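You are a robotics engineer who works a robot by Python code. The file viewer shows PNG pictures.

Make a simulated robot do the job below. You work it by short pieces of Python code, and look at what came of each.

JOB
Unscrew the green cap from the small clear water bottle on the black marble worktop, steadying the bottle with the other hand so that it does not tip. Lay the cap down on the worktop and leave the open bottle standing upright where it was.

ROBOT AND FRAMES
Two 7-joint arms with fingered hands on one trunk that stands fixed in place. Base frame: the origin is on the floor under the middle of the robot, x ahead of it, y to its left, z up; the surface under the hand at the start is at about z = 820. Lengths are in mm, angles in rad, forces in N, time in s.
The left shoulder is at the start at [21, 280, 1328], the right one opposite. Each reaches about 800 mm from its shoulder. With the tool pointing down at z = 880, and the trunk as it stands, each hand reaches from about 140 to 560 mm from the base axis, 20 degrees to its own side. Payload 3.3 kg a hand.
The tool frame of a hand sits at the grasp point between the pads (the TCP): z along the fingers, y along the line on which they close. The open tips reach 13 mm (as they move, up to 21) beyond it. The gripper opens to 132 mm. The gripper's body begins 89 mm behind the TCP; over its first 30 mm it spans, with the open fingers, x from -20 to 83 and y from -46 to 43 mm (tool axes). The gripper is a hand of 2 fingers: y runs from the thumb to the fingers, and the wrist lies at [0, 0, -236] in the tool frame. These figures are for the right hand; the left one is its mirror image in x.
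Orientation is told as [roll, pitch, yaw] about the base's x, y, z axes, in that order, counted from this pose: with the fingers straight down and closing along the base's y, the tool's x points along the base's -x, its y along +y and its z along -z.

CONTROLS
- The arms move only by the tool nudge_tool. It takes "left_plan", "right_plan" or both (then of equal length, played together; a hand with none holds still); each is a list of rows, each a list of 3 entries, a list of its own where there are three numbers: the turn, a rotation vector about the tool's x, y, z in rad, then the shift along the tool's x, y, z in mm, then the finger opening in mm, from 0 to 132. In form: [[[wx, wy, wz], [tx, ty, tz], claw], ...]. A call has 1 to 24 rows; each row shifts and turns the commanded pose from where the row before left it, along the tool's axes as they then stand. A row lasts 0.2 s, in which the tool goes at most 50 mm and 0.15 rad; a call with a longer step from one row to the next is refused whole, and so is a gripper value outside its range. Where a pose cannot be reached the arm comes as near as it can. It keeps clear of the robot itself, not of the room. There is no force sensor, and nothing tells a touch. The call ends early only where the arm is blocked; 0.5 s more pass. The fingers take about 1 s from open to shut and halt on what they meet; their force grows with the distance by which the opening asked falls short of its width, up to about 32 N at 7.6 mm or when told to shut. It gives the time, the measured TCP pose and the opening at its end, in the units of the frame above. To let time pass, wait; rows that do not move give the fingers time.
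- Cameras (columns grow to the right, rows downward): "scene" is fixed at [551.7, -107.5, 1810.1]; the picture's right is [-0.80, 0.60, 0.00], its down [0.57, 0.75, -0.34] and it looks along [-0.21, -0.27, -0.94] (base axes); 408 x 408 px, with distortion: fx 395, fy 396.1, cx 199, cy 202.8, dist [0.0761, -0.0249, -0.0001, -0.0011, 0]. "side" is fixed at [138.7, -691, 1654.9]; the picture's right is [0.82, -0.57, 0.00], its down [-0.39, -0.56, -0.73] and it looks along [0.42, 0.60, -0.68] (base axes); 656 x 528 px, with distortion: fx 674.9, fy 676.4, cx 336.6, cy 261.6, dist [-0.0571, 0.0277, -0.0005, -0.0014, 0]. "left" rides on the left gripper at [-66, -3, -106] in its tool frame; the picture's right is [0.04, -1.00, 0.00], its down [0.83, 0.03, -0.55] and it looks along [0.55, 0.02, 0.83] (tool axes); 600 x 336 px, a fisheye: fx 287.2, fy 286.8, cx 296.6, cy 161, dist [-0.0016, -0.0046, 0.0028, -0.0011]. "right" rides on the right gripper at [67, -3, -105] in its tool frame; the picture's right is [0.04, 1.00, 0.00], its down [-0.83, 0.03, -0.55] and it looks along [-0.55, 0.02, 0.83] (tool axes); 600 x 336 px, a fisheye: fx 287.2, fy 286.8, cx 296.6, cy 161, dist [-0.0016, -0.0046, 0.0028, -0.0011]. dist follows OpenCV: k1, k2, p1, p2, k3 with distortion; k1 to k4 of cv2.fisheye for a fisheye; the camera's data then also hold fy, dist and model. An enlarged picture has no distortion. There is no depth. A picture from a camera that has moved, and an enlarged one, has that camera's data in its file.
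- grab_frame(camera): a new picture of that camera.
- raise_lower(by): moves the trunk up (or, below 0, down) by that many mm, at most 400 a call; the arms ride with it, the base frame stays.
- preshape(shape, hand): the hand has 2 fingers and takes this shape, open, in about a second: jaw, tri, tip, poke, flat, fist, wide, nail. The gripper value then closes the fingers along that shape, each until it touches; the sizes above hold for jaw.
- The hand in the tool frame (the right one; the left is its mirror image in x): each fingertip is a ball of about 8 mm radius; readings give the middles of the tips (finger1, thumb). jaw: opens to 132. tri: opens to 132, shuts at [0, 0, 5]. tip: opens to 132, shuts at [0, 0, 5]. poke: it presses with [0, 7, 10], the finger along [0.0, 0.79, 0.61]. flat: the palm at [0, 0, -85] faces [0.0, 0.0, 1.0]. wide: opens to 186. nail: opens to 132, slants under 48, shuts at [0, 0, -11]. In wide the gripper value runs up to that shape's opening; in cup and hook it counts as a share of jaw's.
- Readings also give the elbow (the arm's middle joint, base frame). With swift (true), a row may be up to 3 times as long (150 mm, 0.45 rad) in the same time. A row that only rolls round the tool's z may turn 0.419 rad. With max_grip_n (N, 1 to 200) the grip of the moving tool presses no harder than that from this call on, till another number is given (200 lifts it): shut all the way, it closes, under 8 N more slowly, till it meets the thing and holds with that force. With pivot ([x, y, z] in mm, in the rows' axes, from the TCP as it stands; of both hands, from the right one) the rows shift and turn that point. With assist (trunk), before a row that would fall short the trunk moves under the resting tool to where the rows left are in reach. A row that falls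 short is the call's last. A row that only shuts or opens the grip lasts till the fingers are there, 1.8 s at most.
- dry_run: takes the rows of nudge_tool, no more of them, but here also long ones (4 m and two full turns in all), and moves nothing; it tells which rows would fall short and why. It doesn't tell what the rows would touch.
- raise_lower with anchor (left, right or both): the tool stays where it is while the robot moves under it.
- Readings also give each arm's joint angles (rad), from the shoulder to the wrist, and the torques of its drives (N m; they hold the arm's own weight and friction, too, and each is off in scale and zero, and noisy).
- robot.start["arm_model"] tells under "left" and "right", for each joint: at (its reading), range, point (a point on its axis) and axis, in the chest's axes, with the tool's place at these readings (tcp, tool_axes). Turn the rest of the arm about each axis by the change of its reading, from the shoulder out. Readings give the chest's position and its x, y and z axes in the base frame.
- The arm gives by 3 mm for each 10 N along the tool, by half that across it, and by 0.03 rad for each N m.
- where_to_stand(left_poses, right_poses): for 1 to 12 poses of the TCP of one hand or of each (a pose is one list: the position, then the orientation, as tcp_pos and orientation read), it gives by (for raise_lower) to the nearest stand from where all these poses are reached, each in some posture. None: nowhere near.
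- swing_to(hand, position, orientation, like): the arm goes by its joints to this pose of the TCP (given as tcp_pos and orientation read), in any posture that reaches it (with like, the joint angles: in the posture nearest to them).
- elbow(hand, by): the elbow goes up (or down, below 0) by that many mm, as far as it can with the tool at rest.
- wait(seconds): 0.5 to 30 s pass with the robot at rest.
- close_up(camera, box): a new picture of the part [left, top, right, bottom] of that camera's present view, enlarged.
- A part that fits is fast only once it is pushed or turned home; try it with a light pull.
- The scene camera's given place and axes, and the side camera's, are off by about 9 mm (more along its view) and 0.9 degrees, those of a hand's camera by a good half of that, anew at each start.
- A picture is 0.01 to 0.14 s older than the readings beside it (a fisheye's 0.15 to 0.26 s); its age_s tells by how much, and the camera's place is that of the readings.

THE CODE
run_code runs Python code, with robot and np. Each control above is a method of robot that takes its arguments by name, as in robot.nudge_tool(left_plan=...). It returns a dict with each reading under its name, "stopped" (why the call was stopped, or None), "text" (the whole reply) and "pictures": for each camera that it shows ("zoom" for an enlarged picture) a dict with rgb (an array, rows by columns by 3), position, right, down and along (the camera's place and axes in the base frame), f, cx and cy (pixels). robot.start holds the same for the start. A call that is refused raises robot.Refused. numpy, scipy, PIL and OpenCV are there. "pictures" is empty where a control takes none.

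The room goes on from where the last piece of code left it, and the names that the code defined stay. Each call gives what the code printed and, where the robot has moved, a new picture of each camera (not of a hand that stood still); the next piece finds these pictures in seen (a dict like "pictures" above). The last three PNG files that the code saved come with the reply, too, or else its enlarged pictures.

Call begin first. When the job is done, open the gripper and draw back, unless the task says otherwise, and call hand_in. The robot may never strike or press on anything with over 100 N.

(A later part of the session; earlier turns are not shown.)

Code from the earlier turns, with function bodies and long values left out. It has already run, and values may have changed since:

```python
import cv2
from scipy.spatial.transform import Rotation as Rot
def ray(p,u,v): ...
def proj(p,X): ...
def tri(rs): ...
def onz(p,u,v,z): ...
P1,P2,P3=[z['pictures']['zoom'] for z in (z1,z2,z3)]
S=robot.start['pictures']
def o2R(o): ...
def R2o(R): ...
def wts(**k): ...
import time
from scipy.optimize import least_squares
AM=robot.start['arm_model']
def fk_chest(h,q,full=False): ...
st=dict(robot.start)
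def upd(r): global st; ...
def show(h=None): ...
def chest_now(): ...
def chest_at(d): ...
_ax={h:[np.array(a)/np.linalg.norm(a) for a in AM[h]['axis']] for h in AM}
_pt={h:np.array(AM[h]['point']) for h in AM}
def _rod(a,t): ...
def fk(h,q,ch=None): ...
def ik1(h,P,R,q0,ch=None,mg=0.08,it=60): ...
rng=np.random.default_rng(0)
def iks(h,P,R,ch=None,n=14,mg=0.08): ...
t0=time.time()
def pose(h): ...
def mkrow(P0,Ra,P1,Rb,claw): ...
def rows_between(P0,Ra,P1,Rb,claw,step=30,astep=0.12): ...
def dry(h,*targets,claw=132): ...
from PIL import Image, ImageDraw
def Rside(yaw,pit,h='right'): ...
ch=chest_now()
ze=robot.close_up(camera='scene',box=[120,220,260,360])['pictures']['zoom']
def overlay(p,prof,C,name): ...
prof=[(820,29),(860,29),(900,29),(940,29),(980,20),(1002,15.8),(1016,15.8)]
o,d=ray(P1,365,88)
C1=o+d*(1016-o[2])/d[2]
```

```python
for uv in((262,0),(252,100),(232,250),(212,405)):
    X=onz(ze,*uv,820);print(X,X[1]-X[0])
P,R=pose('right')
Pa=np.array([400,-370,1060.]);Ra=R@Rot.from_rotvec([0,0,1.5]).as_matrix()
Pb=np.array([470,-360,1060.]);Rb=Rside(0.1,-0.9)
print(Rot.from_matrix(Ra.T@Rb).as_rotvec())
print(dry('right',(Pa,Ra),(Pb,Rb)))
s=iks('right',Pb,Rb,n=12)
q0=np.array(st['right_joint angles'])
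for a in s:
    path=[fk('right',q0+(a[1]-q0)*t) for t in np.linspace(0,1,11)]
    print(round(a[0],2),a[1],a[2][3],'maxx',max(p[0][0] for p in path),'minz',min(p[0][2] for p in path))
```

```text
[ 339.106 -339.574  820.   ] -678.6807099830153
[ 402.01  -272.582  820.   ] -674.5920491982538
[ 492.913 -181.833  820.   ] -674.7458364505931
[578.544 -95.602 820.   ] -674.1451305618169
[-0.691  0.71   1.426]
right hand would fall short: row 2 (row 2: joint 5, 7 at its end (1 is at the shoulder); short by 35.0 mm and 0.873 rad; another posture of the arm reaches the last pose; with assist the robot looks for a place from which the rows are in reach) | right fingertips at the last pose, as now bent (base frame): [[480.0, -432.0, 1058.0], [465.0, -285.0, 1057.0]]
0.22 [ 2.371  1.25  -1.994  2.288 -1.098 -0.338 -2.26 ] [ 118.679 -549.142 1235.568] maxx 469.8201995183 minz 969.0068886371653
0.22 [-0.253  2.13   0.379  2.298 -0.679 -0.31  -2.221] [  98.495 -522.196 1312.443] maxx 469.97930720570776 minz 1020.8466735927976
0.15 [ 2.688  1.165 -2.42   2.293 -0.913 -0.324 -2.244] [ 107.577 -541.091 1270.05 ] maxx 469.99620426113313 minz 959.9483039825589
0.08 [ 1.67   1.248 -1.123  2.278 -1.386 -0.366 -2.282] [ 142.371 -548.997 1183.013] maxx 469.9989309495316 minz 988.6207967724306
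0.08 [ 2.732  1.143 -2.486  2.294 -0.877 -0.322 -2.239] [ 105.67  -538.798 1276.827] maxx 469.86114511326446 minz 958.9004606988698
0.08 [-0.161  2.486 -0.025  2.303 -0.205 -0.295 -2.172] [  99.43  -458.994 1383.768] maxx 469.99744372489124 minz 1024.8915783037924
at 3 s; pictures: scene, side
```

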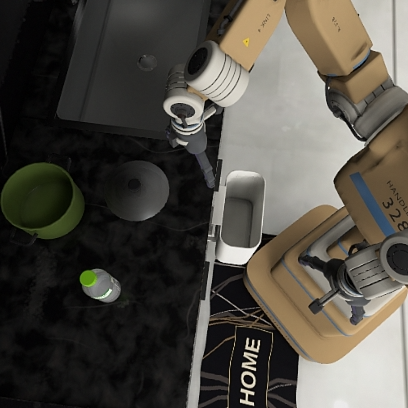

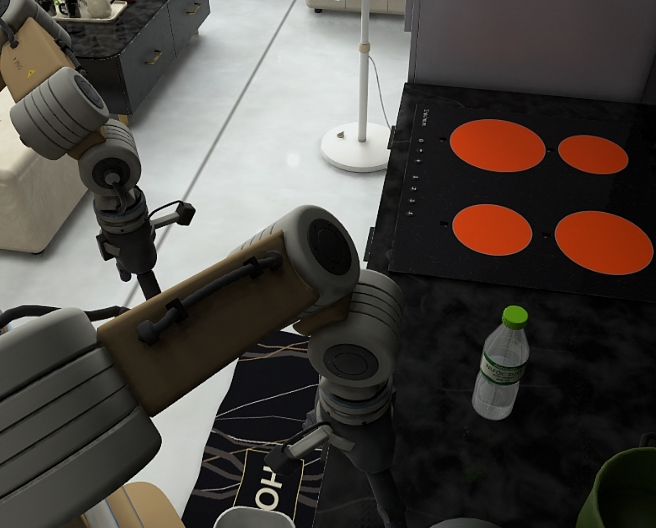

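```python
P,R=pose('right')
Pa=np.array([400,-370,1060.]);Ra=R@Rot.from_rotvec([0,0,-1.5]).as_matrix()
for pit in(-1.0,-1.25,-1.45):
  for y1,y2 in((0.1,0.1),(0.1,0.4),(-0.1,-0.1)):
    print(pit,y1,y2,dry('right',(Pa,Ra),(Pb,Rb),([520,-350,930],Rside(y1,pit)),([651,-346,915],Rside(y1,pit)),([505,-240,925],Rside(y2,pit)),([440,-260,960],Rside(y2,pit)))[:260])
```

```text
-1.0 0.1 0.1 right hand would fall short: row 6 (row 6: joint 2, 4 at its end (1 is at the shoulder); short by 4.0 mm and 0.0 rad; the last pose is in reach with the trunk moved by 50.0 mm; with assist the robot looks for a place from which the rows are in reach) | right f
-1.0 0.1 0.4 every row is in reach | right fingertips at the last pose, as now bent (base frame): [[472.0, -326.0, 958.0], [414.0, -189.0, 957.0]]
-1.0 -0.1 -0.1 right hand would fall short: row 4, 5, 6 (row 4: joint 1, 2 at its end (1 is at the shoulder); short by 17.0 mm and 0.0 rad; another posture of the arm reaches the last pose; with assist the robot looks for a place from which the rows are in reach) | right fin
-1.25 0.1 0.1 right hand would fall short: row 4, 5, 6 (row 4: joint 1, 2 at its end (1 is at the shoulder); short by 56.0 mm and 0.0 rad; the last pose is in reach with the trunk moved by 50.0 mm; with assist the robot looks for a place from which the rows are in reach) | 
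-1.25 0.1 0.4 right hand would fall short: row 4, 5, 6 (row 4: joint 1, 2 at its end (1 is at the shoulder); short by 56.0 mm and 0.0 rad; another posture of the arm reaches the last pose; with assist the robot looks for a place from which the rows are in reach) | right fin
-1.25 -0.1 -0.1 right hand would fall short: row 3, 4, 5, 6 (row 3: joint 1, 7 at its end (1 is at the shoulder); short by 20.0 mm and 0.07 rad; the last pose is in reach with the trunk moved by 50.0 mm; with assist the robot looks for a place from which the rows are in reach
-1.45 0.1 0.1 right hand would fall short: row 3, 4, 5, 6 (row 3: joint 7 at its end (1 is at the shoulder); short by 66.0 mm and 0.262 rad; another posture of the arm reaches the last pose; with assist the robot looks for a place from which the rows are in reach) | right f
-1.45 0.1 0.4 right hand would fall short: row 3, 4, 5, 6 (row 3: joint 7 at its end (1 is at the shoulder); short by 66.0 mm and 0.262 rad; another posture of the arm reaches the last pose; with assist the robot looks for a place from which the rows are in reach) | right f
-1.45 -0.1 -0.1 right hand would fall short: row 3, 4, 5, 6 (row 3: joint 7 at its end (1 is at the shoulder); short by 63.0 mm and 0.262 rad; the last pose is in reach with the trunk moved by 50.0 mm; with assist the robot looks for a place from which the rows are in reach)
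at 3 s; pictures: scene, side
```

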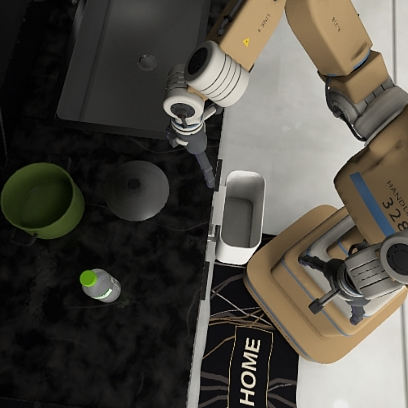

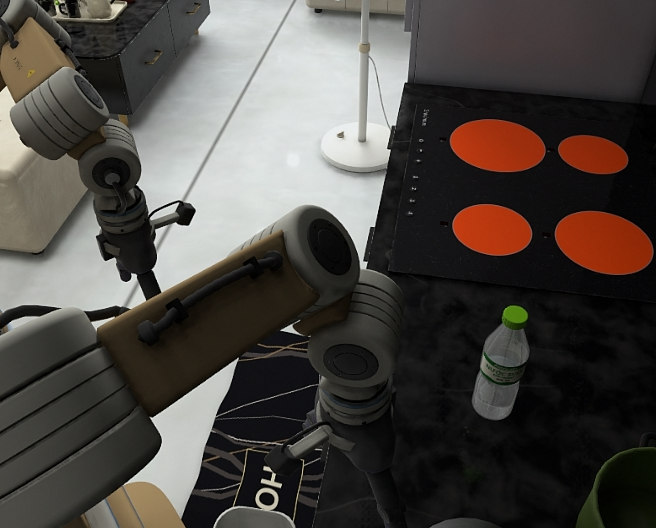

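```python
def jpath(h,q1,q0=None):
    q0=np.array(st[h+'_joint angles']) if q0 is None else q0
    for t in np.linspace(0,1,9):
        p,Rr,pts,_=fk(h,q0+(q1-q0)*t);print('  tcp',p.round(),'z',Rr[:,2].round(2),'wrist',pts[5].round(),'elbow',pts[3].round())
Pb=np.array([490,-350,1010.]);Rb=Rside(0.2,-1.4)
for q0 in([0.5,0.9,-1.0,2.2,0.3,-0.3,2.5],[0.2,0.6,-0.5,2.2,0.3,-0.3,2.2]):
    q,e,pts=ik1('right',Pb,Rb,np.array(q0));print(q,e);jpath('right',q)
```

```text
[ 0.386  1.431 -0.849  2.282  0.357 -0.549  2.754] 0.00039911805868612227
  tcp [ 336. -423. 1044.] z [ 0. -0. -1.] wrist [ 336. -423. 1281.] elbow [ 118. -454. 1380.]
  tcp [ 360. -440. 1021.] z [ 0.17  0.07 -0.98] wrist [ 320. -458. 1253.] elbow [  96. -486. 1360.]
  tcp [ 385. -443. 1001.] z [ 0.34  0.16 -0.93] wrist [ 305. -481. 1220.] elbow [  77. -514. 1333.]
  tcp [ 411. -435.  988.] z [ 0.5   0.24 -0.83] wrist [ 292. -491. 1184.] elbow [  61. -536. 1302.]
  tcp [ 436. -419.  984.] z [ 0.65  0.3  -0.7 ] wrist [ 281. -490. 1148.] elbow [  51. -554. 1266.]
  tcp [ 457. -400.  987.] z [ 0.78  0.33 -0.54] wrist [ 274. -478. 1115.] elbow [  45. -566. 1227.]
  tcp [ 474. -382.  996.] z [ 0.87  0.32 -0.38] wrist [ 269. -456. 1086.] elbow [  46. -572. 1188.]
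  tcp [ 485. -365. 1005.] z [ 0.93  0.27 -0.25] wrist [ 265. -428. 1065.] elbow [  53. -572. 1149.]
  tcp [ 490. -350. 1010.] z [ 0.97  0.2  -0.17] wrist [ 262. -396. 1050.] elbow [  65. -566. 1112.]
[-0.055  1.269 -0.251  2.283  0.129 -0.544  2.717] 1.6726008572620033e-05
  tcp [ 336. -423. 1044.] z [ 0. -0. -1.] wrist [ 336. -423. 1281.] elbow [ 118. -454. 1380.]
  tcp [ 362. -425. 1015.] z [ 0.15  0.1  -0.98] wrist [ 327. -448. 1247.] elbow [ 106. -489. 1353.]
  tcp [ 388. -416.  991.] z [ 0.3   0.2  -0.93] wrist [ 317. -464. 1211.] elbow [  93. -518. 1321.]
  tcp [ 415. -399.  977.] z [ 0.46  0.3  -0.84] wrist [ 307. -470. 1175.] elbow [  82. -542. 1284.]
  tcp [ 439. -380.  974.] z [ 0.6   0.37 -0.71] wrist [ 297. -467. 1141.] elbow [  71. -559. 1244.]
  tcp [ 460. -363.  980.] z [ 0.73  0.4  -0.55] wrist [ 287. -457. 1110.] elbow [  62. -569. 1201.]
  tcp [ 476. -352.  991.] z [ 0.84  0.38 -0.4 ] wrist [ 278. -441. 1085.] elbow [  54. -572. 1156.]
  tcp [ 487. -348. 1003.] z [ 0.92  0.3  -0.26] wrist [ 270. -420. 1064.] elbow [  49. -568. 1112.]
  tcp [ 490. -350. 1010.] z [ 0.97  0.2  -0.17] wrist [ 262. -396. 1050.] elbow [  46. -557. 1068.]
at 3 s; pictures: none, as the robot has not moved
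```

```python
Pb=np.array([490,-365,1020.]);Rb=Rside(0.15,-1.4)
q,e,pts=ik1('right',Pb,Rb,np.array([0.1,1.1,-0.5,2.2,0.3,-0.5,2.6]));print(q,e)
r=upd(robot.swing_to(hand='right',position=Pb.tolist(),orientation=R2o(Rb).tolist(),like=q.tolist()));show('right')
```

```text
[ 0.035  1.397 -0.408  2.299  0.256 -0.594  2.774] 7.291473710973909e-06
right [490.7, -365.7, 1018.2] [-0.019, 1.393, -3.012] w 131.8 q [0.017, 1.415, -0.389, 2.316, 0.253, -0.606, 2.789] elb [52.8, -566.1, 1105.3] tq [5.14, 8.62, 5.76, 2.39, 1.52, 0.2, -0.1] tips [[0.6, 73.9, 5.0], [0.5, -74.5, 4.7]]
chest [11.0, -3.0, 1162.2] [[0.9993, 0.0001, -0.0381], [0.0, 1.0, 0.0025], [0.0381, -0.0025, 0.9993]] t 5.5
at 6 s; pictures: scene, right, side
```

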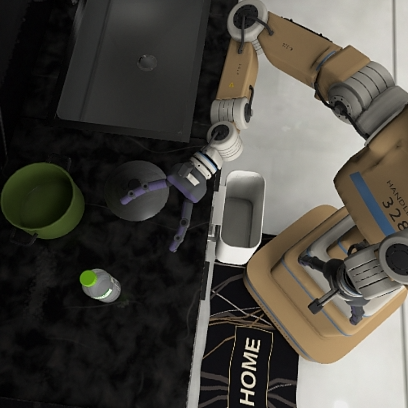

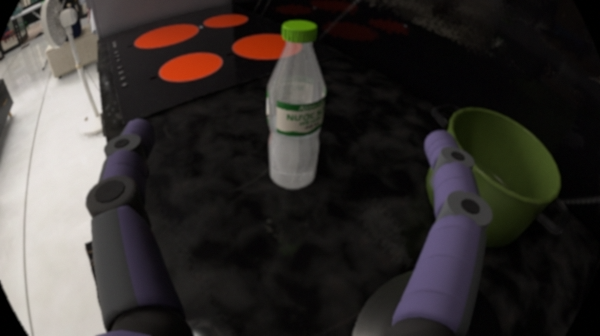

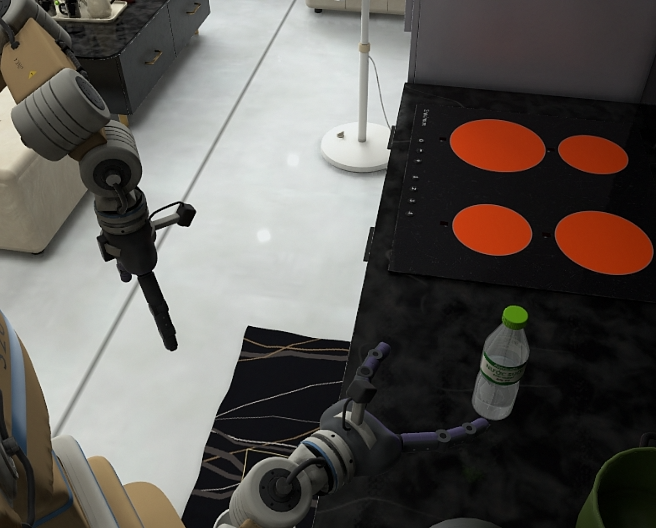

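```python
def zoom(cam,box): return robot.close_up(camera=cam,box=[int(b) for b in box])['pictures']['zoom']
def grip(h,w,**k):
    return upd(robot.nudge_tool(**{h+'_plan':[[[0,0,0],[0,0,0],w]]},**k))
def marks(p,pts,r=8):
    im=Image.fromarray(p['rgb']).convert('RGB');d=ImageDraw.Draw(im)
    for X in pts:
        u,v=proj(p,X)[0];rr=r*p['f']/np.linalg.norm(X-p['position'])
        d.ellipse([u-rr,v-rr,u+rr,v+rr],outline=(255,0,0))
    return im
def tipsw(h):
    P,R=pose(h);return [P+R@np.array(t) for t in st[h+'_fingertips']]
zb1=zoom('right',[200,10,400,210]);pz1=pose('right')
grip('right',62);show('right')
za=zoom('scene',[110,140,230,260]);marks(za,tipsw('right')).resize((816,816)).save('a.png')
grip('right',12);show('right')
zc=zoom('right',[230,70,370,170]);marks(zc,tipsw('right')).save('c.png');tc=(tipsw('right'),pose('right'))
grip('right',132)
overlay(zb1,[(820,29),(1000,15.8),(1016,15.8)],(650,-346),'b.png')
```

```text
right [489.4, -365.7, 1020.9] [0.008, 1.399, -2.983] w 61.6 q [0.014, 1.415, -0.389, 2.32, 0.265, -0.607, 2.777] elb [50.9, -566.6, 1106.2] tq [5.55, 9.08, 5.86, 2.21, 1.32, 0.21, -0.03] tips [[0.4, 38.3, 5.8], [-0.2, -39.5, 5.4]]
chest [11.0, -3.0, 1162.2] [[0.9993, 0.0001, -0.0381], [0.0, 1.0, 0.0025], [0.0381, -0.0025, 0.9993]] t 8.3
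right [489.4, -365.7, 1020.7] [0.008, 1.399, -2.985] w 10.7 q [0.014, 1.415, -0.389, 2.32, 0.264, -0.607, 2.777] elb [50.9, -566.6, 1106.2] tq [5.65, 9.03, 5.99, 2.33, 1.39, 0.25, -0.05] tips [[0.3, 12.6, 5.3], [0.3, -12.7, 4.5]]
chest [11.0, -3.0, 1162.2] [[0.9993, 0.0001, -0.0381], [0.0, 1.0, 0.0025], [0.0381, -0.0025, 0.9993]] t 9.6
at 11 s; pictures: scene, side, a.png, c.png, b.png
```

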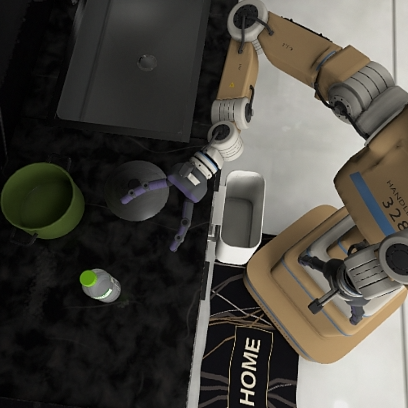

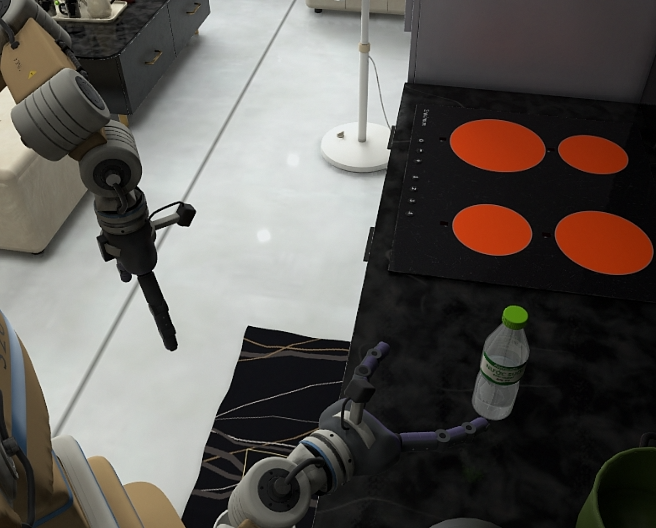

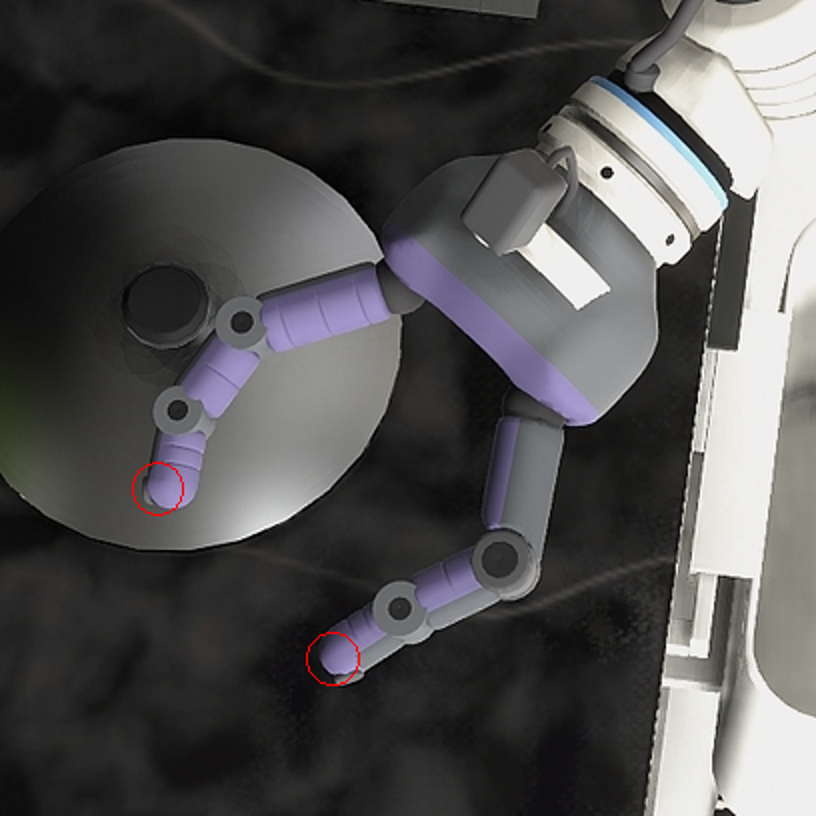

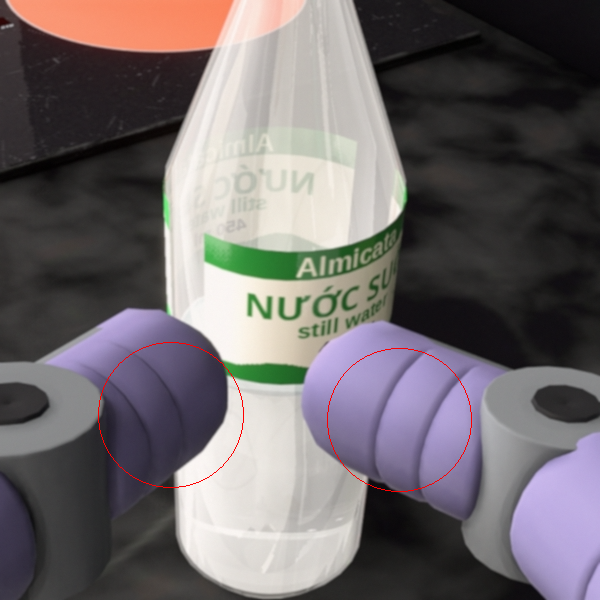

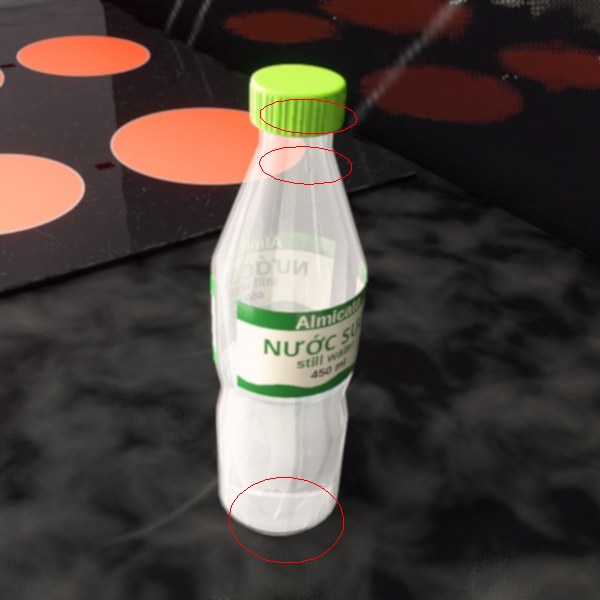

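```python
CMD={}
def move(h,P1,R1,claw,step=30,astep=0.12,check=True,start=None,**k):
    P,R=start or pose(h)
    rows=rows_between(P,R,P1,R1,claw,step,astep)
    if check:
        for i in range(0,1):
            t=robot.dry_run(**{h+'_plan':rows[:24]})['text']
            if 'every row is in reach' not in t:
                print('DRY:',t[:400]);raise RuntimeError('not in reach')
    for i in range(0,len(rows),24):
        r=upd(robot.nudge_tool(**{h+'_plan':rows[i:i+24]},**k))
        if r.get('stopped') or 'out of reach' in r['text']:
            print(r['text'][:1500]);raise RuntimeError('short')
    p,Rr=pose(h);print(h,'at',p,'err',(p-P1).round(1),Rot.from_matrix(Rr@R1.T).as_rotvec().round(3),'w',st[h+'_gripper_width'],'q',np.round(st[h+'_joint angles'],2))
    return r
def capmask(p,near=None):
    hsv=cv2.cvtColor(np.ascontiguousarray(p['rgb']).astype(np.uint8),cv2.COLOR_RGB2HSV)
    m=((hsv[...,0]>28)&(hsv[...,0]<55)&(hsv[...,1]>95)&(hsv[...,2]>90)).astype(np.uint8)
    m=cv2.morphologyEx(m,cv2.MORPH_CLOSE,np.ones((3,3)));m=cv2.morphologyEx(m,cv2.MORPH_OPEN,np.ones((3,3)))
    cs,_=cv2.findContours(m,cv2.RETR_EXTERNAL,cv2.CHAIN_APPROX_NONE)
    c=max(cs,key=cv2.contourArea);hull=cv2.convexHull(c)[:,0].astype(float)
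    hull=np.r_[hull,hull[:1]];s=np.r_[0,np.cumsum(np.linalg.norm(np.diff(hull,axis=0),axis=1))]
    t=np.linspace(0,s[-1],40,endpoint=False);return np.c_[np.interp(t,s,hull[:,0]),np.interp(t,s,hull[:,1])]
def look(cam,X,half=50,gf=None):
    g=robot.grab_frame(camera=cam)['pictures'][cam];u,v=proj(g,X)[0];H,W=g['rgb'].shape[:2]
    u=np.clip(u,half,W-half);v=np.clip(v,half,H-half)
    return zoom(cam,[u-half,v-half,u+half,v+half])
views=[(P3,(np.array(robot.start['right_tcp_pos']),o2R(robot.start['right_orientation'])))]
capX=np.array([650,-346,1015.])
views.append((look('right',capX),pose('right')))
for Pt,yaw,pit in(([540,-290,1050],-0.25,-1.3),([560,-420,1050],0.5,-1.25),([560,-360,1070],0.15,-1.3)):
    try:
        move('right',np.array(Pt,float),Rside(yaw,pit),132);upd(robot.wait(seconds=0.5))
        views.append((look('right',capX),pose('right')))
    except RuntimeError as e: print(e)
ims=[]
for p,_ in views:
    im=Image.fromarray(p['rgb']).convert('RGB');d=ImageDraw.Draw(im)
    for u,v in capmask(p): d.ellipse([u-2,v-2,u+2,v+2],fill=(255,0,0))
    ims.append(np.array(im.resize((400,400))))
Image.fromarray(np.hstack(ims)).save('v.png')
```

```text
right at [ 541.  -290.9 1049.9] err [ 1.  -0.9 -0.1] [ 0.002  0.    -0.003] w 129.7 q [ 1.49  0.84 -1.79  2.23  0.62 -1.62  2.73]
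DRY: right hand would fall short: row 2 (row 2: the arm can't take that pose from this posture; short by 16.0 mm and 0.087 rad; another posture of the arm reaches the last pose; with assist the robot looks for a place from which the rows are in reach)
right fingertips at the last pose, as now bent (base frame): [[600.0, -483.0, 1048.0], [528.0, -354.0, 1048.0]]
not in reach
DRY: right hand would fall short: row 3 (row 3: the arm can't take that pose from this posture; short by 19.0 mm and 0.105 rad; another posture of the arm reaches the last pose; with assist the robot looks for a place from which the rows are in reach)
right fingertips at the last pose, as now bent (base frame): [[576.0, -433.0, 1068.0], [553.0, -287.0, 1068.0]]
not in reach
at 14 s; pictures: scene, right, side, v.png
```

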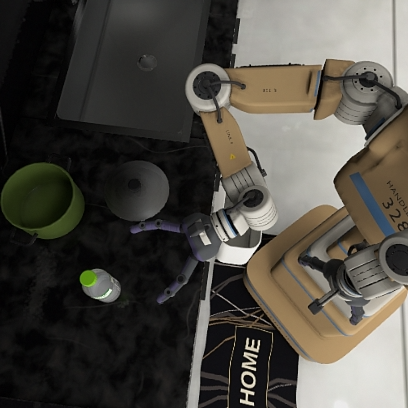

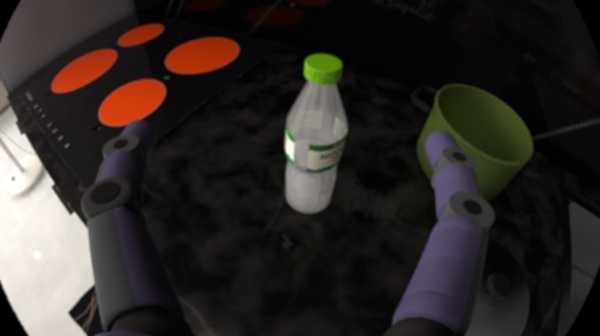

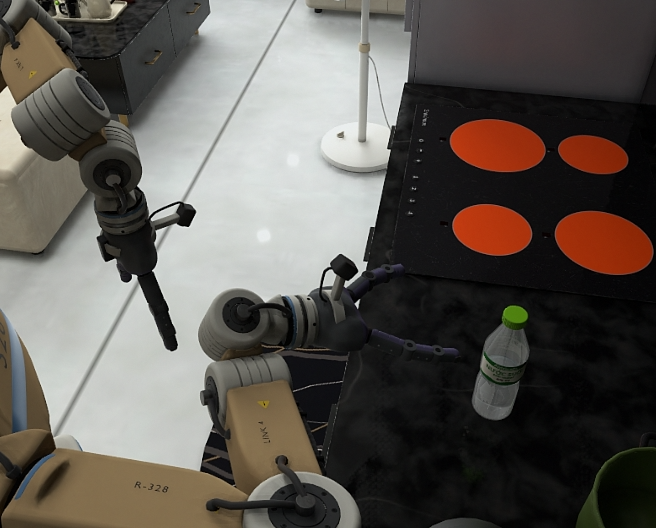

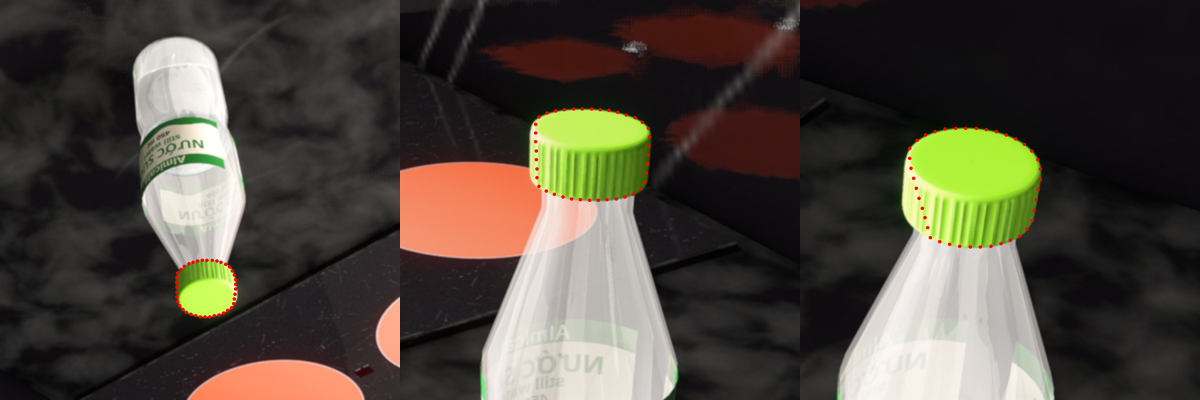

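```python
def capmask(p,smin=50):
    hsv=cv2.cvtColor(np.ascontiguousarray(p['rgb']).astype(np.uint8),cv2.COLOR_RGB2HSV)
    m=((hsv[...,0]>28)&(hsv[...,0]<52)&(hsv[...,1]>smin)&(hsv[...,2]>125)).astype(np.uint8)
    m=cv2.morphologyEx(m,cv2.MORPH_CLOSE,np.ones((3,3)));m=cv2.morphologyEx(m,cv2.MORPH_OPEN,np.ones((5,5)))
    cs,_=cv2.findContours(m,cv2.RETR_EXTERNAL,cv2.CHAIN_APPROX_NONE)
    c=max(cs,key=cv2.contourArea);hull=cv2.convexHull(c)[:,0].astype(float)
    hull=np.r_[hull,hull[:1]];s=np.r_[0,np.cumsum(np.linalg.norm(np.diff(hull,axis=0),axis=1))]
    t=np.linspace(0,s[-1],40,endpoint=False);return np.c_[np.interp(t,s,hull[:,0]),np.interp(t,s,hull[:,1])]
def corr(p,ps,c):
    # c: camera offset (mm) and rotvec in the tool frame (ps=None: base frame)
    Rt=np.eye(3) if ps is None else ps[1]
    dR=Rot.from_rotvec(Rt@c[3:6]).as_matrix();q=dict(p)
    q['position']=p['position']+Rt@c[:3]
    for k in('right','down','along'):q[k]=dR@p[k]
    return q
_an=np.linspace(0,2*np.pi,72,endpoint=False);_dirs=np.c_[np.cos(_an[::3]),np.sin(_an[::3])]
def cappts(X,r,h,bev=1.0):
    return np.vstack([np.c_[X[0]+rr*np.cos(_an),X[1]+rr*np.sin(_an),np.full(72,z)] for z,rr in((X[2],r-bev),(X[2]-bev,r),(X[2]-h,r))])
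def capres(p,m,X,r,h):
    uv=proj(p,cappts(X,r,h));sc=np.linalg.norm(X-p['position'])/p['f']
    return ((uv@_dirs.T).max(0)-(m@_dirs.T).max(0))*sc
tipobs=[(zc,tc[1],tc[0][1],(155,383)),(zc,tc[1],tc[0][0],(375,392))]
def fit(views,usetips=True):
    ms=[capmask(p) for p,_ in views]
    def res(x):
        out=[capres(corr(p,ps,x[5:11]),m,x[:3],x[3],x[4])/1.5 for (p,ps),m in zip(views,ms)]
        if usetips:
          for p,ps,X,uv in tipobs: out.append((proj(corr(p,ps,x[5:11]),X)[0]-uv)*128/p['f']/0.7)
        out+= [x[5:8]/3,x[8:11]/0.006]
        return np.concatenate(out)
    s=least_squares(res,np.r_[650,-346,1018,15.7,15,np.zeros(6)],x_scale=np.r_[np.ones(8),np.full(3,.003)])
    cov=np.linalg.inv(s.jac.T@s.jac);print(s.x,'\n sd',np.sqrt(np.diag(cov)),'cost',s.cost);return s.x
print(proj(zc,tc[0]))
x=fit(views);x0=fit(views,False)
for yaw in(-0.1,0.1,0.25):
    d=np.array([np.cos(yaw),np.sin(yaw),0])
    print(yaw,dry('right',(np.array([650,-346,930.])-100*d,Rside(yaw,-1.35)),([650,-346,915.],Rside(yaw,-1.35)),([505,-240,925.],Rside(yaw+0.1,-1.35)))[:300])
```

```text
[[399.627 419.902]
 [170.817 415.28 ]]
[ 653.681 -344.118 1023.525   14.875   13.509   -1.026    2.085   -2.846   -0.002   -0.008   -0.   ] 
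 sd [1.16  0.649 1.421 0.339 0.796 1.336 0.739 2.209 0.004 0.002 0.004] cost 10.483223896661851
[ 653.804 -344.012 1022.361   14.837   13.524   -3.077    1.894   -2.215   -0.002   -0.005   -0.001] 
 sd [1.227 0.869 1.731 0.341 0.798 2.28  1.75  2.546 0.005 0.004 0.005] cost 9.656149251314616
-0.1 every row is in reach | right fingertips at the last pose, as now bent (base frame): [[510.0, -315.0, 923.0], [509.0, -167.0, 923.0]]
0.1 every row is in reach | right fingertips at the last pose, as now bent (base frame): [[525.0, -312.0, 923.0], [494.0, -168.0, 923.0]]
0.25 every row is in reach | right fingertips at the last pose, as now bent (base frame): [[535.0, -309.0, 923.0], [483.0, -170.0, 923.0]]
at 14 s; pictures: scene, side
```

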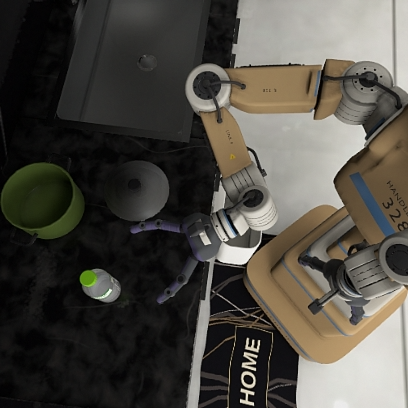

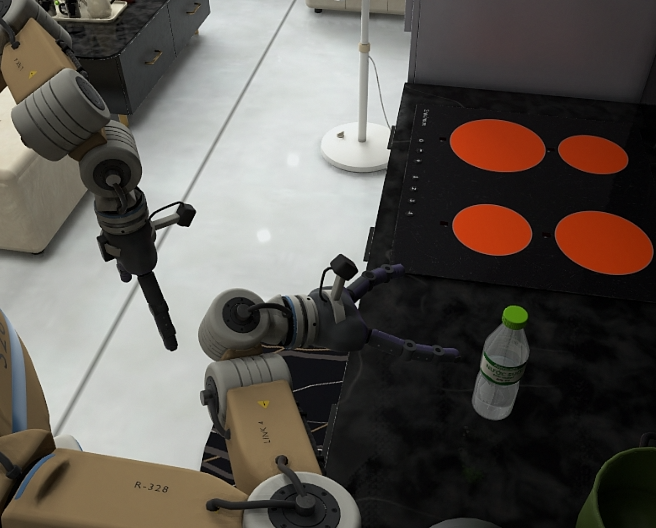

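```python
camR=x[5:11].copy();B0=x[:2].copy()
def dvec(yaw): return np.array([np.cos(yaw),np.sin(yaw),0.])
for xy in((505,-245),(515,-235),(530,-220)):
  print(xy,'R',wts(right_poses=[[*xy,1018,0,0,0],[*xy,1060,0,0,0]]),[len(iks('right',[*xy,z],o2R([0,0,0]),n=10,mg=0.04)) for z in(1018,1060)])
  for yaw in(-1.2,-1.05):
    for pit in(-1.5,-1.3):
        G=np.array([*xy,915.]);RL=o2R([0,pit,yaw])
        print('  ',yaw,pit,dry('left',(G-130*dvec(yaw)+[0,0,30],RL),(G,RL))[:170])
```

```text
(505, -245) R by: 100.0 [3, 0]
   -1.2 -1.5 left hand would fall short: row 1, 2 (row 1: joint 3, 7 at its end (1 is at the shoulder); short by 9.0 mm and 0.087 rad; another posture of the arm reaches the last pose
   -1.2 -1.3 every row is in reach | left fingertips at the last pose, as now bent (base frame): [[575.0, -221.0, 915.0], [436.0, -275.0, 915.0]]
   -1.05 -1.5 left hand would fall short: row 1, 2 (row 1: joint 3, 7 at its end (1 is at the shoulder); short by 14.0 mm and 0.14 rad; another posture of the arm reaches the last pose
   -1.05 -1.3 every row is in reach | left fingertips at the last pose, as now bent (base frame): [[571.0, -211.0, 915.0], [441.0, -285.0, 915.0]]
(515, -235) R by: 100.0 [2, 0]
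   -1.2 -1.5 left hand would fall short: row 1, 2 (row 1: joint 3, 7 at its end (1 is at the shoulder); short by 7.0 mm and 0.07 rad; another posture of the arm reaches the last pose;
   -1.2 -1.3 every row is in reach | left fingertips at the last pose, as now bent (base frame): [[585.0, -211.0, 915.0], [446.0, -265.0, 915.0]]
   -1.05 -1.5 left hand would fall short: row 1 (row 1: joint 3, 7 at its end (1 is at the shoulder); short by 15.0 mm and 0.14 rad; another posture of the arm reaches the last pose; w
   -1.05 -1.3 every row is in reach | left fingertips at the last pose, as now bent (base frame): [[581.0, -201.0, 915.0], [451.0, -275.0, 915.0]]
(530, -220) R by: 100.0 [0, 0]
   -1.2 -1.5 left hand would fall short: row 2 (row 2: the arm would meet the robot's body; short by 4.0 mm and 0.0 rad; another posture of the arm reaches the last pose; with assist 
   -1.2 -1.3 every row is in reach | left fingertips at the last pose, as now bent (base frame): [[600.0, -196.0, 915.0], [461.0, -250.0, 915.0]]
   -1.05 -1.5 left hand would fall short: row 1 (row 1: joint 3, 7 at its end (1 is at the shoulder); short by 15.0 mm and 0.14 rad; another posture of the arm reaches the last pose; w
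   -1.05 -1.3 every row is in reach | left fingertips at the last pose, as now bent (base frame): [[596.0, -186.0, 915.0], [466.0, -260.0, 915.0]]
at 14 s; pictures: scene, side
```

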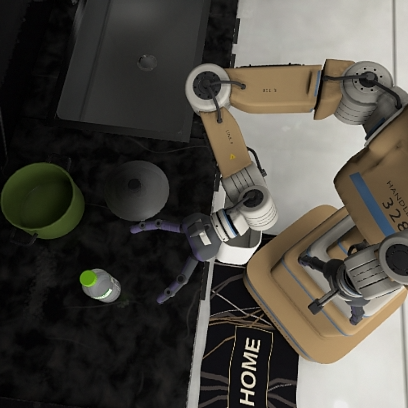

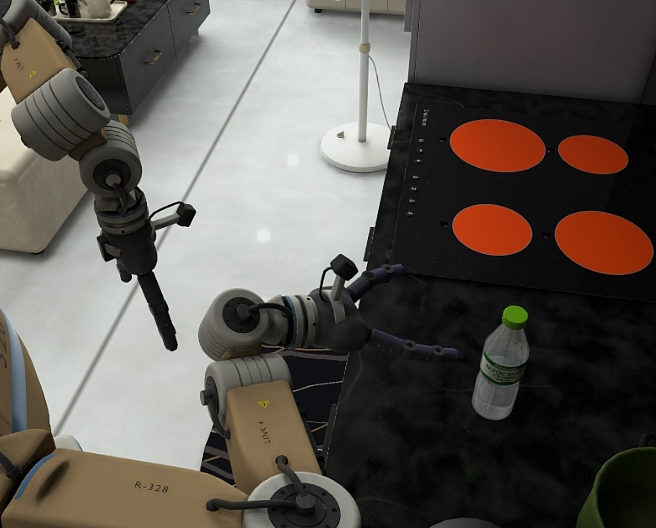

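```python
qt=np.array([2.213,0.211,-2.25,1.128,-1.371,0.756,0.787]);qt2=np.array([-0.248,2.477,0.281,1.895,-1.086,0.749,0.789])
def zmax(xy,d,q0):
    ch=chest_at(d);q=q0.copy();best=None
    for z in range(990,1130,10):
        q1,e,_=ik1('right',np.array([*xy,z],float),o2R([0,0,0]),q,ch,mg=0.03,it=80)
        if e<2e-3: best=z;q=q1
        elif best: break
    return best,q.round(2)
for xy in((505,-245),(490,-255),(475,-270)):
    for d in(166,130,100):
        print(xy,d,zmax(xy,d,qt),zmax(xy,d,qt2))
def toeq(P,R,d):
    cp,cR=chest_at(d);np_,nR=chest_now()
    return np_+nR@cR.T@(P-cp),nR@cR.T@R
for xy in((505,-245),(490,-255),(475,-270)):
  for d in(166,130,100):
    out=[]
    for yaw,pit in((-1.2,-1.3),(-1.05,-1.3),(-1.2,-1.1),(-1.05,-1.1)):
        G=np.array([*xy,925.]);RL=o2R([0,pit,yaw])
        t=dry('left',toeq(G-100*dvec(yaw)+[0,0,30],RL,d),toeq(G,RL,d))
        out.append('OK' if 'every row' in t else t[t.find('(row'):][:70])
    print(xy,d,out)
```

```text
(505, -245) 166 (1040, array([ 2.18, -0.02, -2.54,  0.75, -1.41,  1.07,  0.55])) (None, array([-0.25,  2.48,  0.28,  1.9 , -1.09,  0.75,  0.79]))
(505, -245) 130 (1070, array([ 2.18,  0.  , -2.54,  0.8 , -1.34,  1.06,  0.63])) (None, array([-0.25,  2.48,  0.28,  1.9 , -1.09,  0.75,  0.79]))
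(505, -245) 100 (1090, array([ 2.15,  0.02, -2.51,  0.82, -1.32,  1.02,  0.65])) (None, array([-0.25,  2.48,  0.28,  1.9 , -1.09,  0.75,  0.79]))
(490, -255) 166 (1060, array([ 2.27,  0.05, -2.49,  0.89, -1.41,  1.04,  0.59])) (None, array([-0.25,  2.48,  0.28,  1.9 , -1.09,  0.75,  0.79]))
(490, -255) 130 (1100, array([ 2.25,  0.02, -2.54,  0.84, -1.42,  1.09,  0.55])) (None, array([-0.25,  2.48,  0.28,  1.9 , -1.09,  0.75,  0.79]))
(490, -255) 100 (1120, array([ 2.23,  0.05, -2.5 ,  0.86, -1.4 ,  1.04,  0.59])) (None, array([-0.25,  2.48,  0.28,  1.9 , -1.09,  0.75,  0.79]))
(475, -270) 166 (1080, array([ 2.35,  0.11, -2.48,  0.97, -1.44,  1.03,  0.58])) (None, array([-0.25,  2.48,  0.28,  1.9 , -1.09,  0.75,  0.79]))
(475, -270) 130 (1120, array([ 2.34,  0.08, -2.53,  0.93, -1.44,  1.08,  0.55])) (None, array([-0.25,  2.48,  0.28,  1.9 , -1.09,  0.75,  0.79]))
(475, -270) 100 (1120, array([ 2.27,  0.17, -2.37,  1.02, -1.44,  0.9 ,  0.63])) (None, array([-0.25,  2.48,  0.28,  1.9 , -1.09,  0.75,  0.79]))
(505, -245) 166 ['OK', 'OK', 'OK', 'OK']
(505, -245) 130 ['OK', 'OK', 'OK', "(row 2: the arm would meet the robot's body; short by 7.0 mm and 0.0 r"]
(505, -245) 100 ["(row 2: the arm would meet the robot's body; short by 14.0 mm and 0.0 ", "(row 2: the arm would meet the robot's body; short by 15.0 mm and 0.0 ", "(row 2: the arm would meet the robot's body; short by 11.0 mm and 0.0 ", "(row 2: the arm would meet the robot's body; short by 15.0 mm and 0.0 "]
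(490, -255) 166 ['OK', 'OK', 'OK', 'OK']
(490, -255) 130 ['OK', "(row 2: the arm would meet the robot's body; short by 6.0 mm and 0.0 r", "(row 2: the arm would meet the robot's body; short by 4.0 mm and 0.0 r", "(row 2: the arm would meet the robot's body; short by 12.0 mm and 0.0 "]
(490, -255) 100 ["(row 2: the arm would meet the robot's body; short by 16.0 mm and 0.0 ", "(row 2: the arm would meet the robot's body; short by 17.0 mm and 0.0 ", "(row 2: the arm would meet the robot's body; short by 11.0 mm and 0.0 ", "(row 2: the arm would meet the robot's body; short by 20.0 mm and 0.0 "]
(475, -270) 166 ['OK', "(row 2: the arm would meet the robot's body; short by 6.0 mm and 0.0 r", 'OK', "(row 2: the arm would meet the robot's body; short by 12.0 mm and 0.0 "]
(475, -270) 130 ["(row 2: the arm would meet the robot's body; short by 9.0 mm and 0.0 r", "(row 2: the arm would meet the robot's body; short by 18.0 mm and 0.0 ", "(row 2: the arm would meet the robot's body; short by 11.0 mm and 0.0 ", "(row 2: the arm would meet the robot's body; short by 23.0 mm and 0.0 "]
(475, -270) 100 ["(row 2: the arm would meet the robot's body; short by 23.0 mm and 0.0 ", "(row 2: the arm would meet the robot's body; short by 27.0 mm and 0.0 ", "(row 2: the arm would meet the robot's body; short by 21.0 mm and 0.0 ", "(row 2: the arm would meet the robot's body; short by 35.0 mm and 0.0 "]
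at 14 s; pictures: scene, side
```

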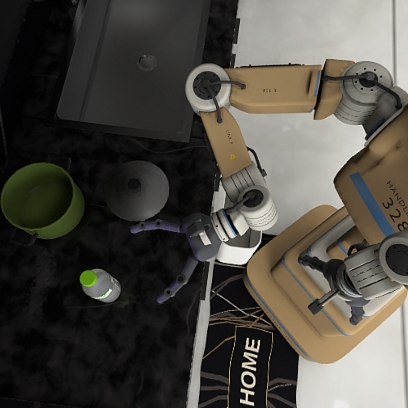

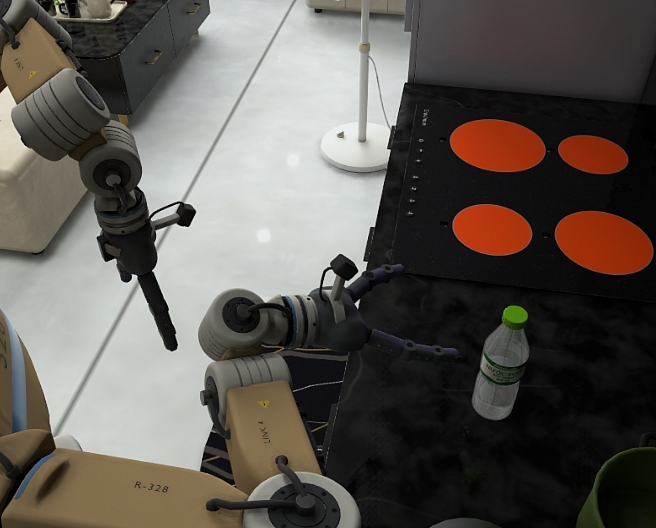

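```python
B1=np.array([487.,-256]);yL,pL=-1.2,-1.3;RL=o2R([0,pL,yL]);GL=np.array([*B1,922.])
print(dry('left',(GL-150*dvec(yL)+[0,0,40],RL),(GL,RL))[:300])
Pt=np.array([430,-340,1060.])
for yw in(3.1,2.0,0):
    print(yw,dry('right',(Pt,o2R([0,0,yw])))[:300])
    q,e,pts=ik1('right',Pt,o2R([0,0,yw]),np.r_[qt[:6],qt[6]-yw],mg=0.05);print(q,e,pts[3])
    if yw==0: jpath('right',q)
print(dry('right',([*B1,1018],o2R([0,0,0])))[:300])
print(dry('right',([*B1,1060],o2R([0,0,0])))[:300])
```

```text
every row is in reach | left fingertips at the last pose, as now bent (base frame): [[557.0, -232.0, 922.0], [418.0, -286.0, 922.0]]
3.1 right hand would fall short: row 1 (row 1: joint 6 at its end (1 is at the shoulder); short by 88.0 mm and 0.942 rad; another posture of the arm reaches the last pose; with assist the robot looks for a place from which the rows are in reach) | right fingertips at the last pose, as now bent (base fra
[ 2.45   0.471 -2.352  1.399 -1.416  0.768 -2.41 ] 0.00020090520041253783 [ 221.236 -394.664 1349.477]
2.0 right hand would fall short: row 1 (row 1: joint 6 at its end (1 is at the shoulder); short by 93.0 mm and 1.169 rad; another posture of the arm reaches the last pose; with assist the robot looks for a place from which the rows are in reach) | right fingertips at the last pose, as now bent (base fra
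[ 2.45   0.471 -2.352  1.399 -1.416  0.768 -1.31 ] 0.0002008734176260157 [ 221.237 -394.661 1349.477]
0 right hand would fall short: row 1 (row 1: joint 6, 7 at its end (1 is at the shoulder); short by 104.0 mm and 2.496 rad; another posture of the arm reaches the last pose; with assist the robot looks for a place from which the rows are in reach) | right fingertips at the last pose, as now bent (base
[ 2.45   0.471 -2.352  1.399 -1.416  0.768  0.69 ] 0.00020083320738154817 [ 221.242 -394.655 1349.475]
  tcp [ 537. -288. 1053.] z [ 0.93 -0.24 -0.26] wrist [ 317. -232. 1115.] elbow [ 240. -480. 1131.]
  tcp [ 575. -226. 1085.] z [ 0.99 -0.01 -0.11] wrist [ 340. -223. 1111.] elbow [ 250. -470. 1155.]
  tcp [ 594. -171. 1083.] z [ 0.97  0.22 -0.12] wrist [ 365. -222. 1111.] elbow [ 258. -460. 1180.]
  tcp [ 600. -143. 1054.] z [ 0.89  0.36 -0.27] wrist [ 390. -230. 1118.] elbow [ 262. -450. 1208.]
  tcp [ 596. -155. 1015.] z [ 0.78  0.38 -0.5 ] wrist [ 413. -245. 1134.] elbow [ 262. -439. 1237.]
  tcp [ 579. -201.  987.] z [ 0.62  0.28 -0.73] wrist [ 431. -266. 1160.] elbow [ 258. -428. 1266.]
  tcp [ 544. -263.  986.] z [ 0.43  0.12 -0.89] wrist [ 442. -291. 1197.] elbow [ 250. -417. 1295.]
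  tcp [ 492. -316. 1012.] z [ 0.21  0.   -0.98] wrist [ 442. -317. 1243.] elbow [ 238. -406. 1323.]
  tcp [ 430. -340. 1060.] z [ 0.  0. -1.] wrist [ 430. -340. 1296.] elbow [ 221. -395. 1349.]
right hand would fall short: row 1 (row 1: joint 6, 7 at its end (1 is at the shoulder); short by 60.0 mm and 2.496 rad; another posture of the arm reaches the last pose; with assist the robot looks for a place from which the rows are in reach) | right fingertips at the last pose, as now bent (base 
right hand would fall short: row 1 (row 1: joint 6, 7 at its end (1 is at the shoulder); short by 55.0 mm and 2.496 rad; another posture of the arm reaches the last pose; with assist the robot looks for a place from which the rows are in reach) | right fingertips at the last pose, as now bent (base
at 14 s; pictures: scene, side
```

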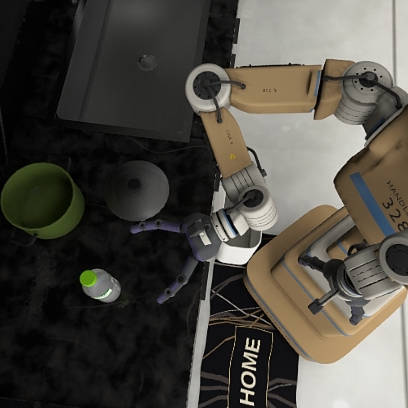

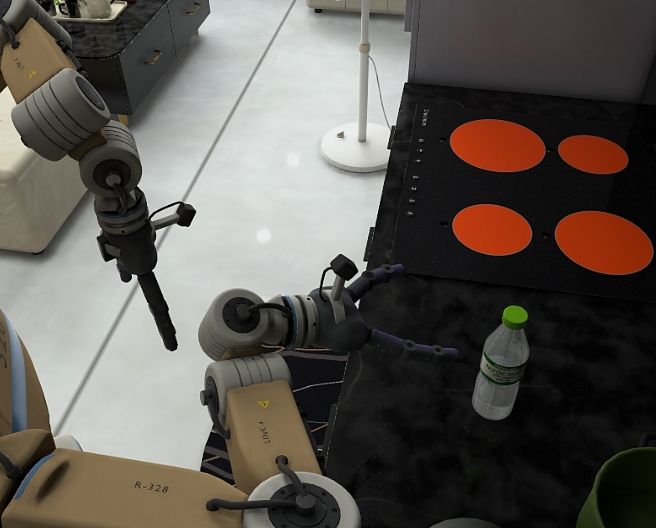

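```python
yR,pR=0.25,-1.35
G1=np.array([*B1,925.])
print(dry('right',(np.array([520,-290,960.]),Rside(0.1,pR)),(G1,Rside(yR,pR)),(G1-50*dvec(yR)+[0,0,30],Rside(yR,pR)),(np.array([470,-300,1100.]),Rside(yR,pR)),(np.array([480,-400,1150.]),Rside(0.1,pR)))[:400])
for P,pit,yw in(([480,-400,1150],-1.35,0.1),([470,-430,1160],-1.0,0.1),([450,-400,1150],-0.6,0.1)):
    s=iks('right',P,Rside(yw,pit),n=16)
    print(P,pit)
    for a in s: print('   ',round(a[0],2),a[1],a[2][3].round())
```

```text
right hand would fall short: row 4, 5 (row 4: joint 4 at its end (1 is at the shoulder); short by 101.0 mm and 0.0 rad; another posture of the arm reaches the last pose; with assist the robot looks for a place from which the rows are in reach) | right fingertips at the last pose, as now bent (base frame): [[492.0, -474.0, 1149.0], [477.0, -327.0, 1149.0]]
[480, -400, 1150] -1.35
    0.17 [ 2.763  0.244  2.307  2.345  1.24  -0.525 -2.592] [ 157. -371. 1408.]
    0.16 [ 0.358  1.326  0.284  2.349 -1.019 -0.515 -2.731] [  74. -565. 1111.]
    0.16 [-0.72   1.526  1.153  2.353 -0.723 -0.504 -2.713] [  45. -573. 1163.]
    0.16 [ 0.04   2.389 -0.457  2.355  0.416 -0.498 -2.64 ] [  52. -488. 1366.]
    0.08 [-0.024  2.484 -0.511  2.354  0.554 -0.5   -2.631] [  66. -469. 1382.]
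    0.08 [-1.071  1.53   1.489  2.353 -0.703 -0.504 -2.712] [  44. -573. 1167.]
[470, -430, 1160] -1.0
    0.12 [ 2.617 -0.113  1.903  2.061  1.35  -0.113 -1.988] [ 191. -274. 1405.]
    0.1 [ 0.187  2.461 -0.245  2.123 -0.159  0.057 -2.31 ] [  22. -469. 1386.]
    0.08 [ 0.179  2.486 -0.266  2.123 -0.124  0.058 -2.302] [  23. -464. 1390.]
    0.08 [ 2.007  1.383 -1.189  2.058 -1.386 -0.122 -2.562] [  97. -562. 1203.]
    0.08 [ 2.004  1.383 -1.186  2.057 -1.386 -0.122 -2.563] [  98. -562. 1203.]
[450, -400, 1150] -0.6
    0.23 [-0.269  2.2    0.805  1.832 -1.239  0.349 -2.422] [ 103. -504. 1335.]
    0.19 [-0.299  2.186  0.855  1.827 -1.274  0.336 -2.431] [ 106. -506. 1331.]
    0.17 [ 2.801 -0.175  2.196  1.867  0.987  0.428 -1.701] [ 150. -252. 1426.]
    0.14 [ 2.798  0.974 -2.213  1.819 -1.321  0.318 -2.443] [ 111. -509. 1325.]
    0.14 [ 2.605 -0.262  1.901  1.819  1.32   0.318 -1.607] [ 192. -231. 1399.]
    0.13 [ 2.783  0.979 -2.188  1.816 -1.337  0.312 -2.447] [ 113. -509. 1323.]
    0.12 [-0.368  2.158  0.969  1.815 -1.347  0.308 -2.449] [ 114. -510. 1322.]
    0.08 [ 2.732  0.996 -2.106  1.807 -1.386  0.292 -2.459] [ 118. -512. 1317.]
at 14 s; pictures: scene, side
```

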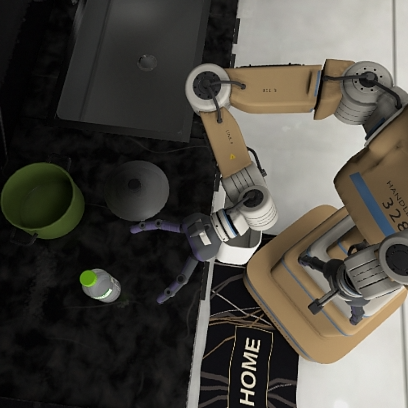

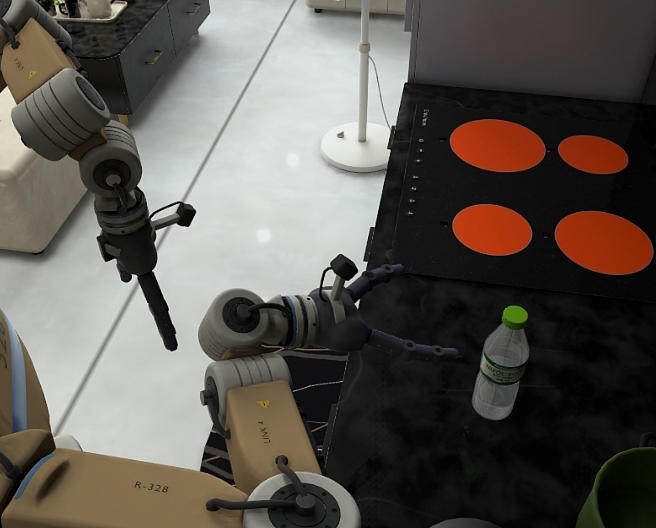

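```python
G0=np.array([*B0,925.])
for y0,y1 in((0.3,0.7),(0.45,0.7),(0.5,0.5)):
    print(y0,y1,dry('right',(G0-110*dvec(0.1)+[0,0,30],Rside(0.1,pR)),(G0-100*dvec(y0)+[0,0,10],Rside(y0,pR)),(G0,Rside(y0,pR)),(G1,Rside(y1,pR)),(G1-90*dvec(y1)+[0,0,30],Rside(y1,pR)),(np.array([450,-400,1080.]),Rside(y1,pR)),(np.array([470,-450,1130.]),Rside(0.5,pR)))[:300])
for nm,uv,z in(('potc',(38,195),950),('handle',(25,237),940),('rim',(75,205),950),('lid',(137,190),835),('lidedge',(137,220),830)):
    print(nm,onz(S['scene'],*uv,z))
```

```text
0.3 0.7 every row is in reach | right fingertips at the last pose, as now bent (base frame): [[510.0, -513.0, 1129.0], [438.0, -384.0, 1129.0]]
0.45 0.7 every row is in reach | right fingertips at the last pose, as now bent (base frame): [[510.0, -513.0, 1129.0], [438.0, -384.0, 1129.0]]
0.5 0.5 every row is in reach | right fingertips at the last pose, as now bent (base frame): [[510.0, -513.0, 1129.0], [438.0, -384.0, 1129.0]]
potc [ 646.906 -595.151  950.   ]
handle [ 720.346 -529.508  940.   ]
rim [ 592.836 -523.458  950.   ]
lid [ 447.05  -517.037  835.   ]
lidedge [ 493.437 -449.952  830.   ]
at 14 s; pictures: scene, side
```

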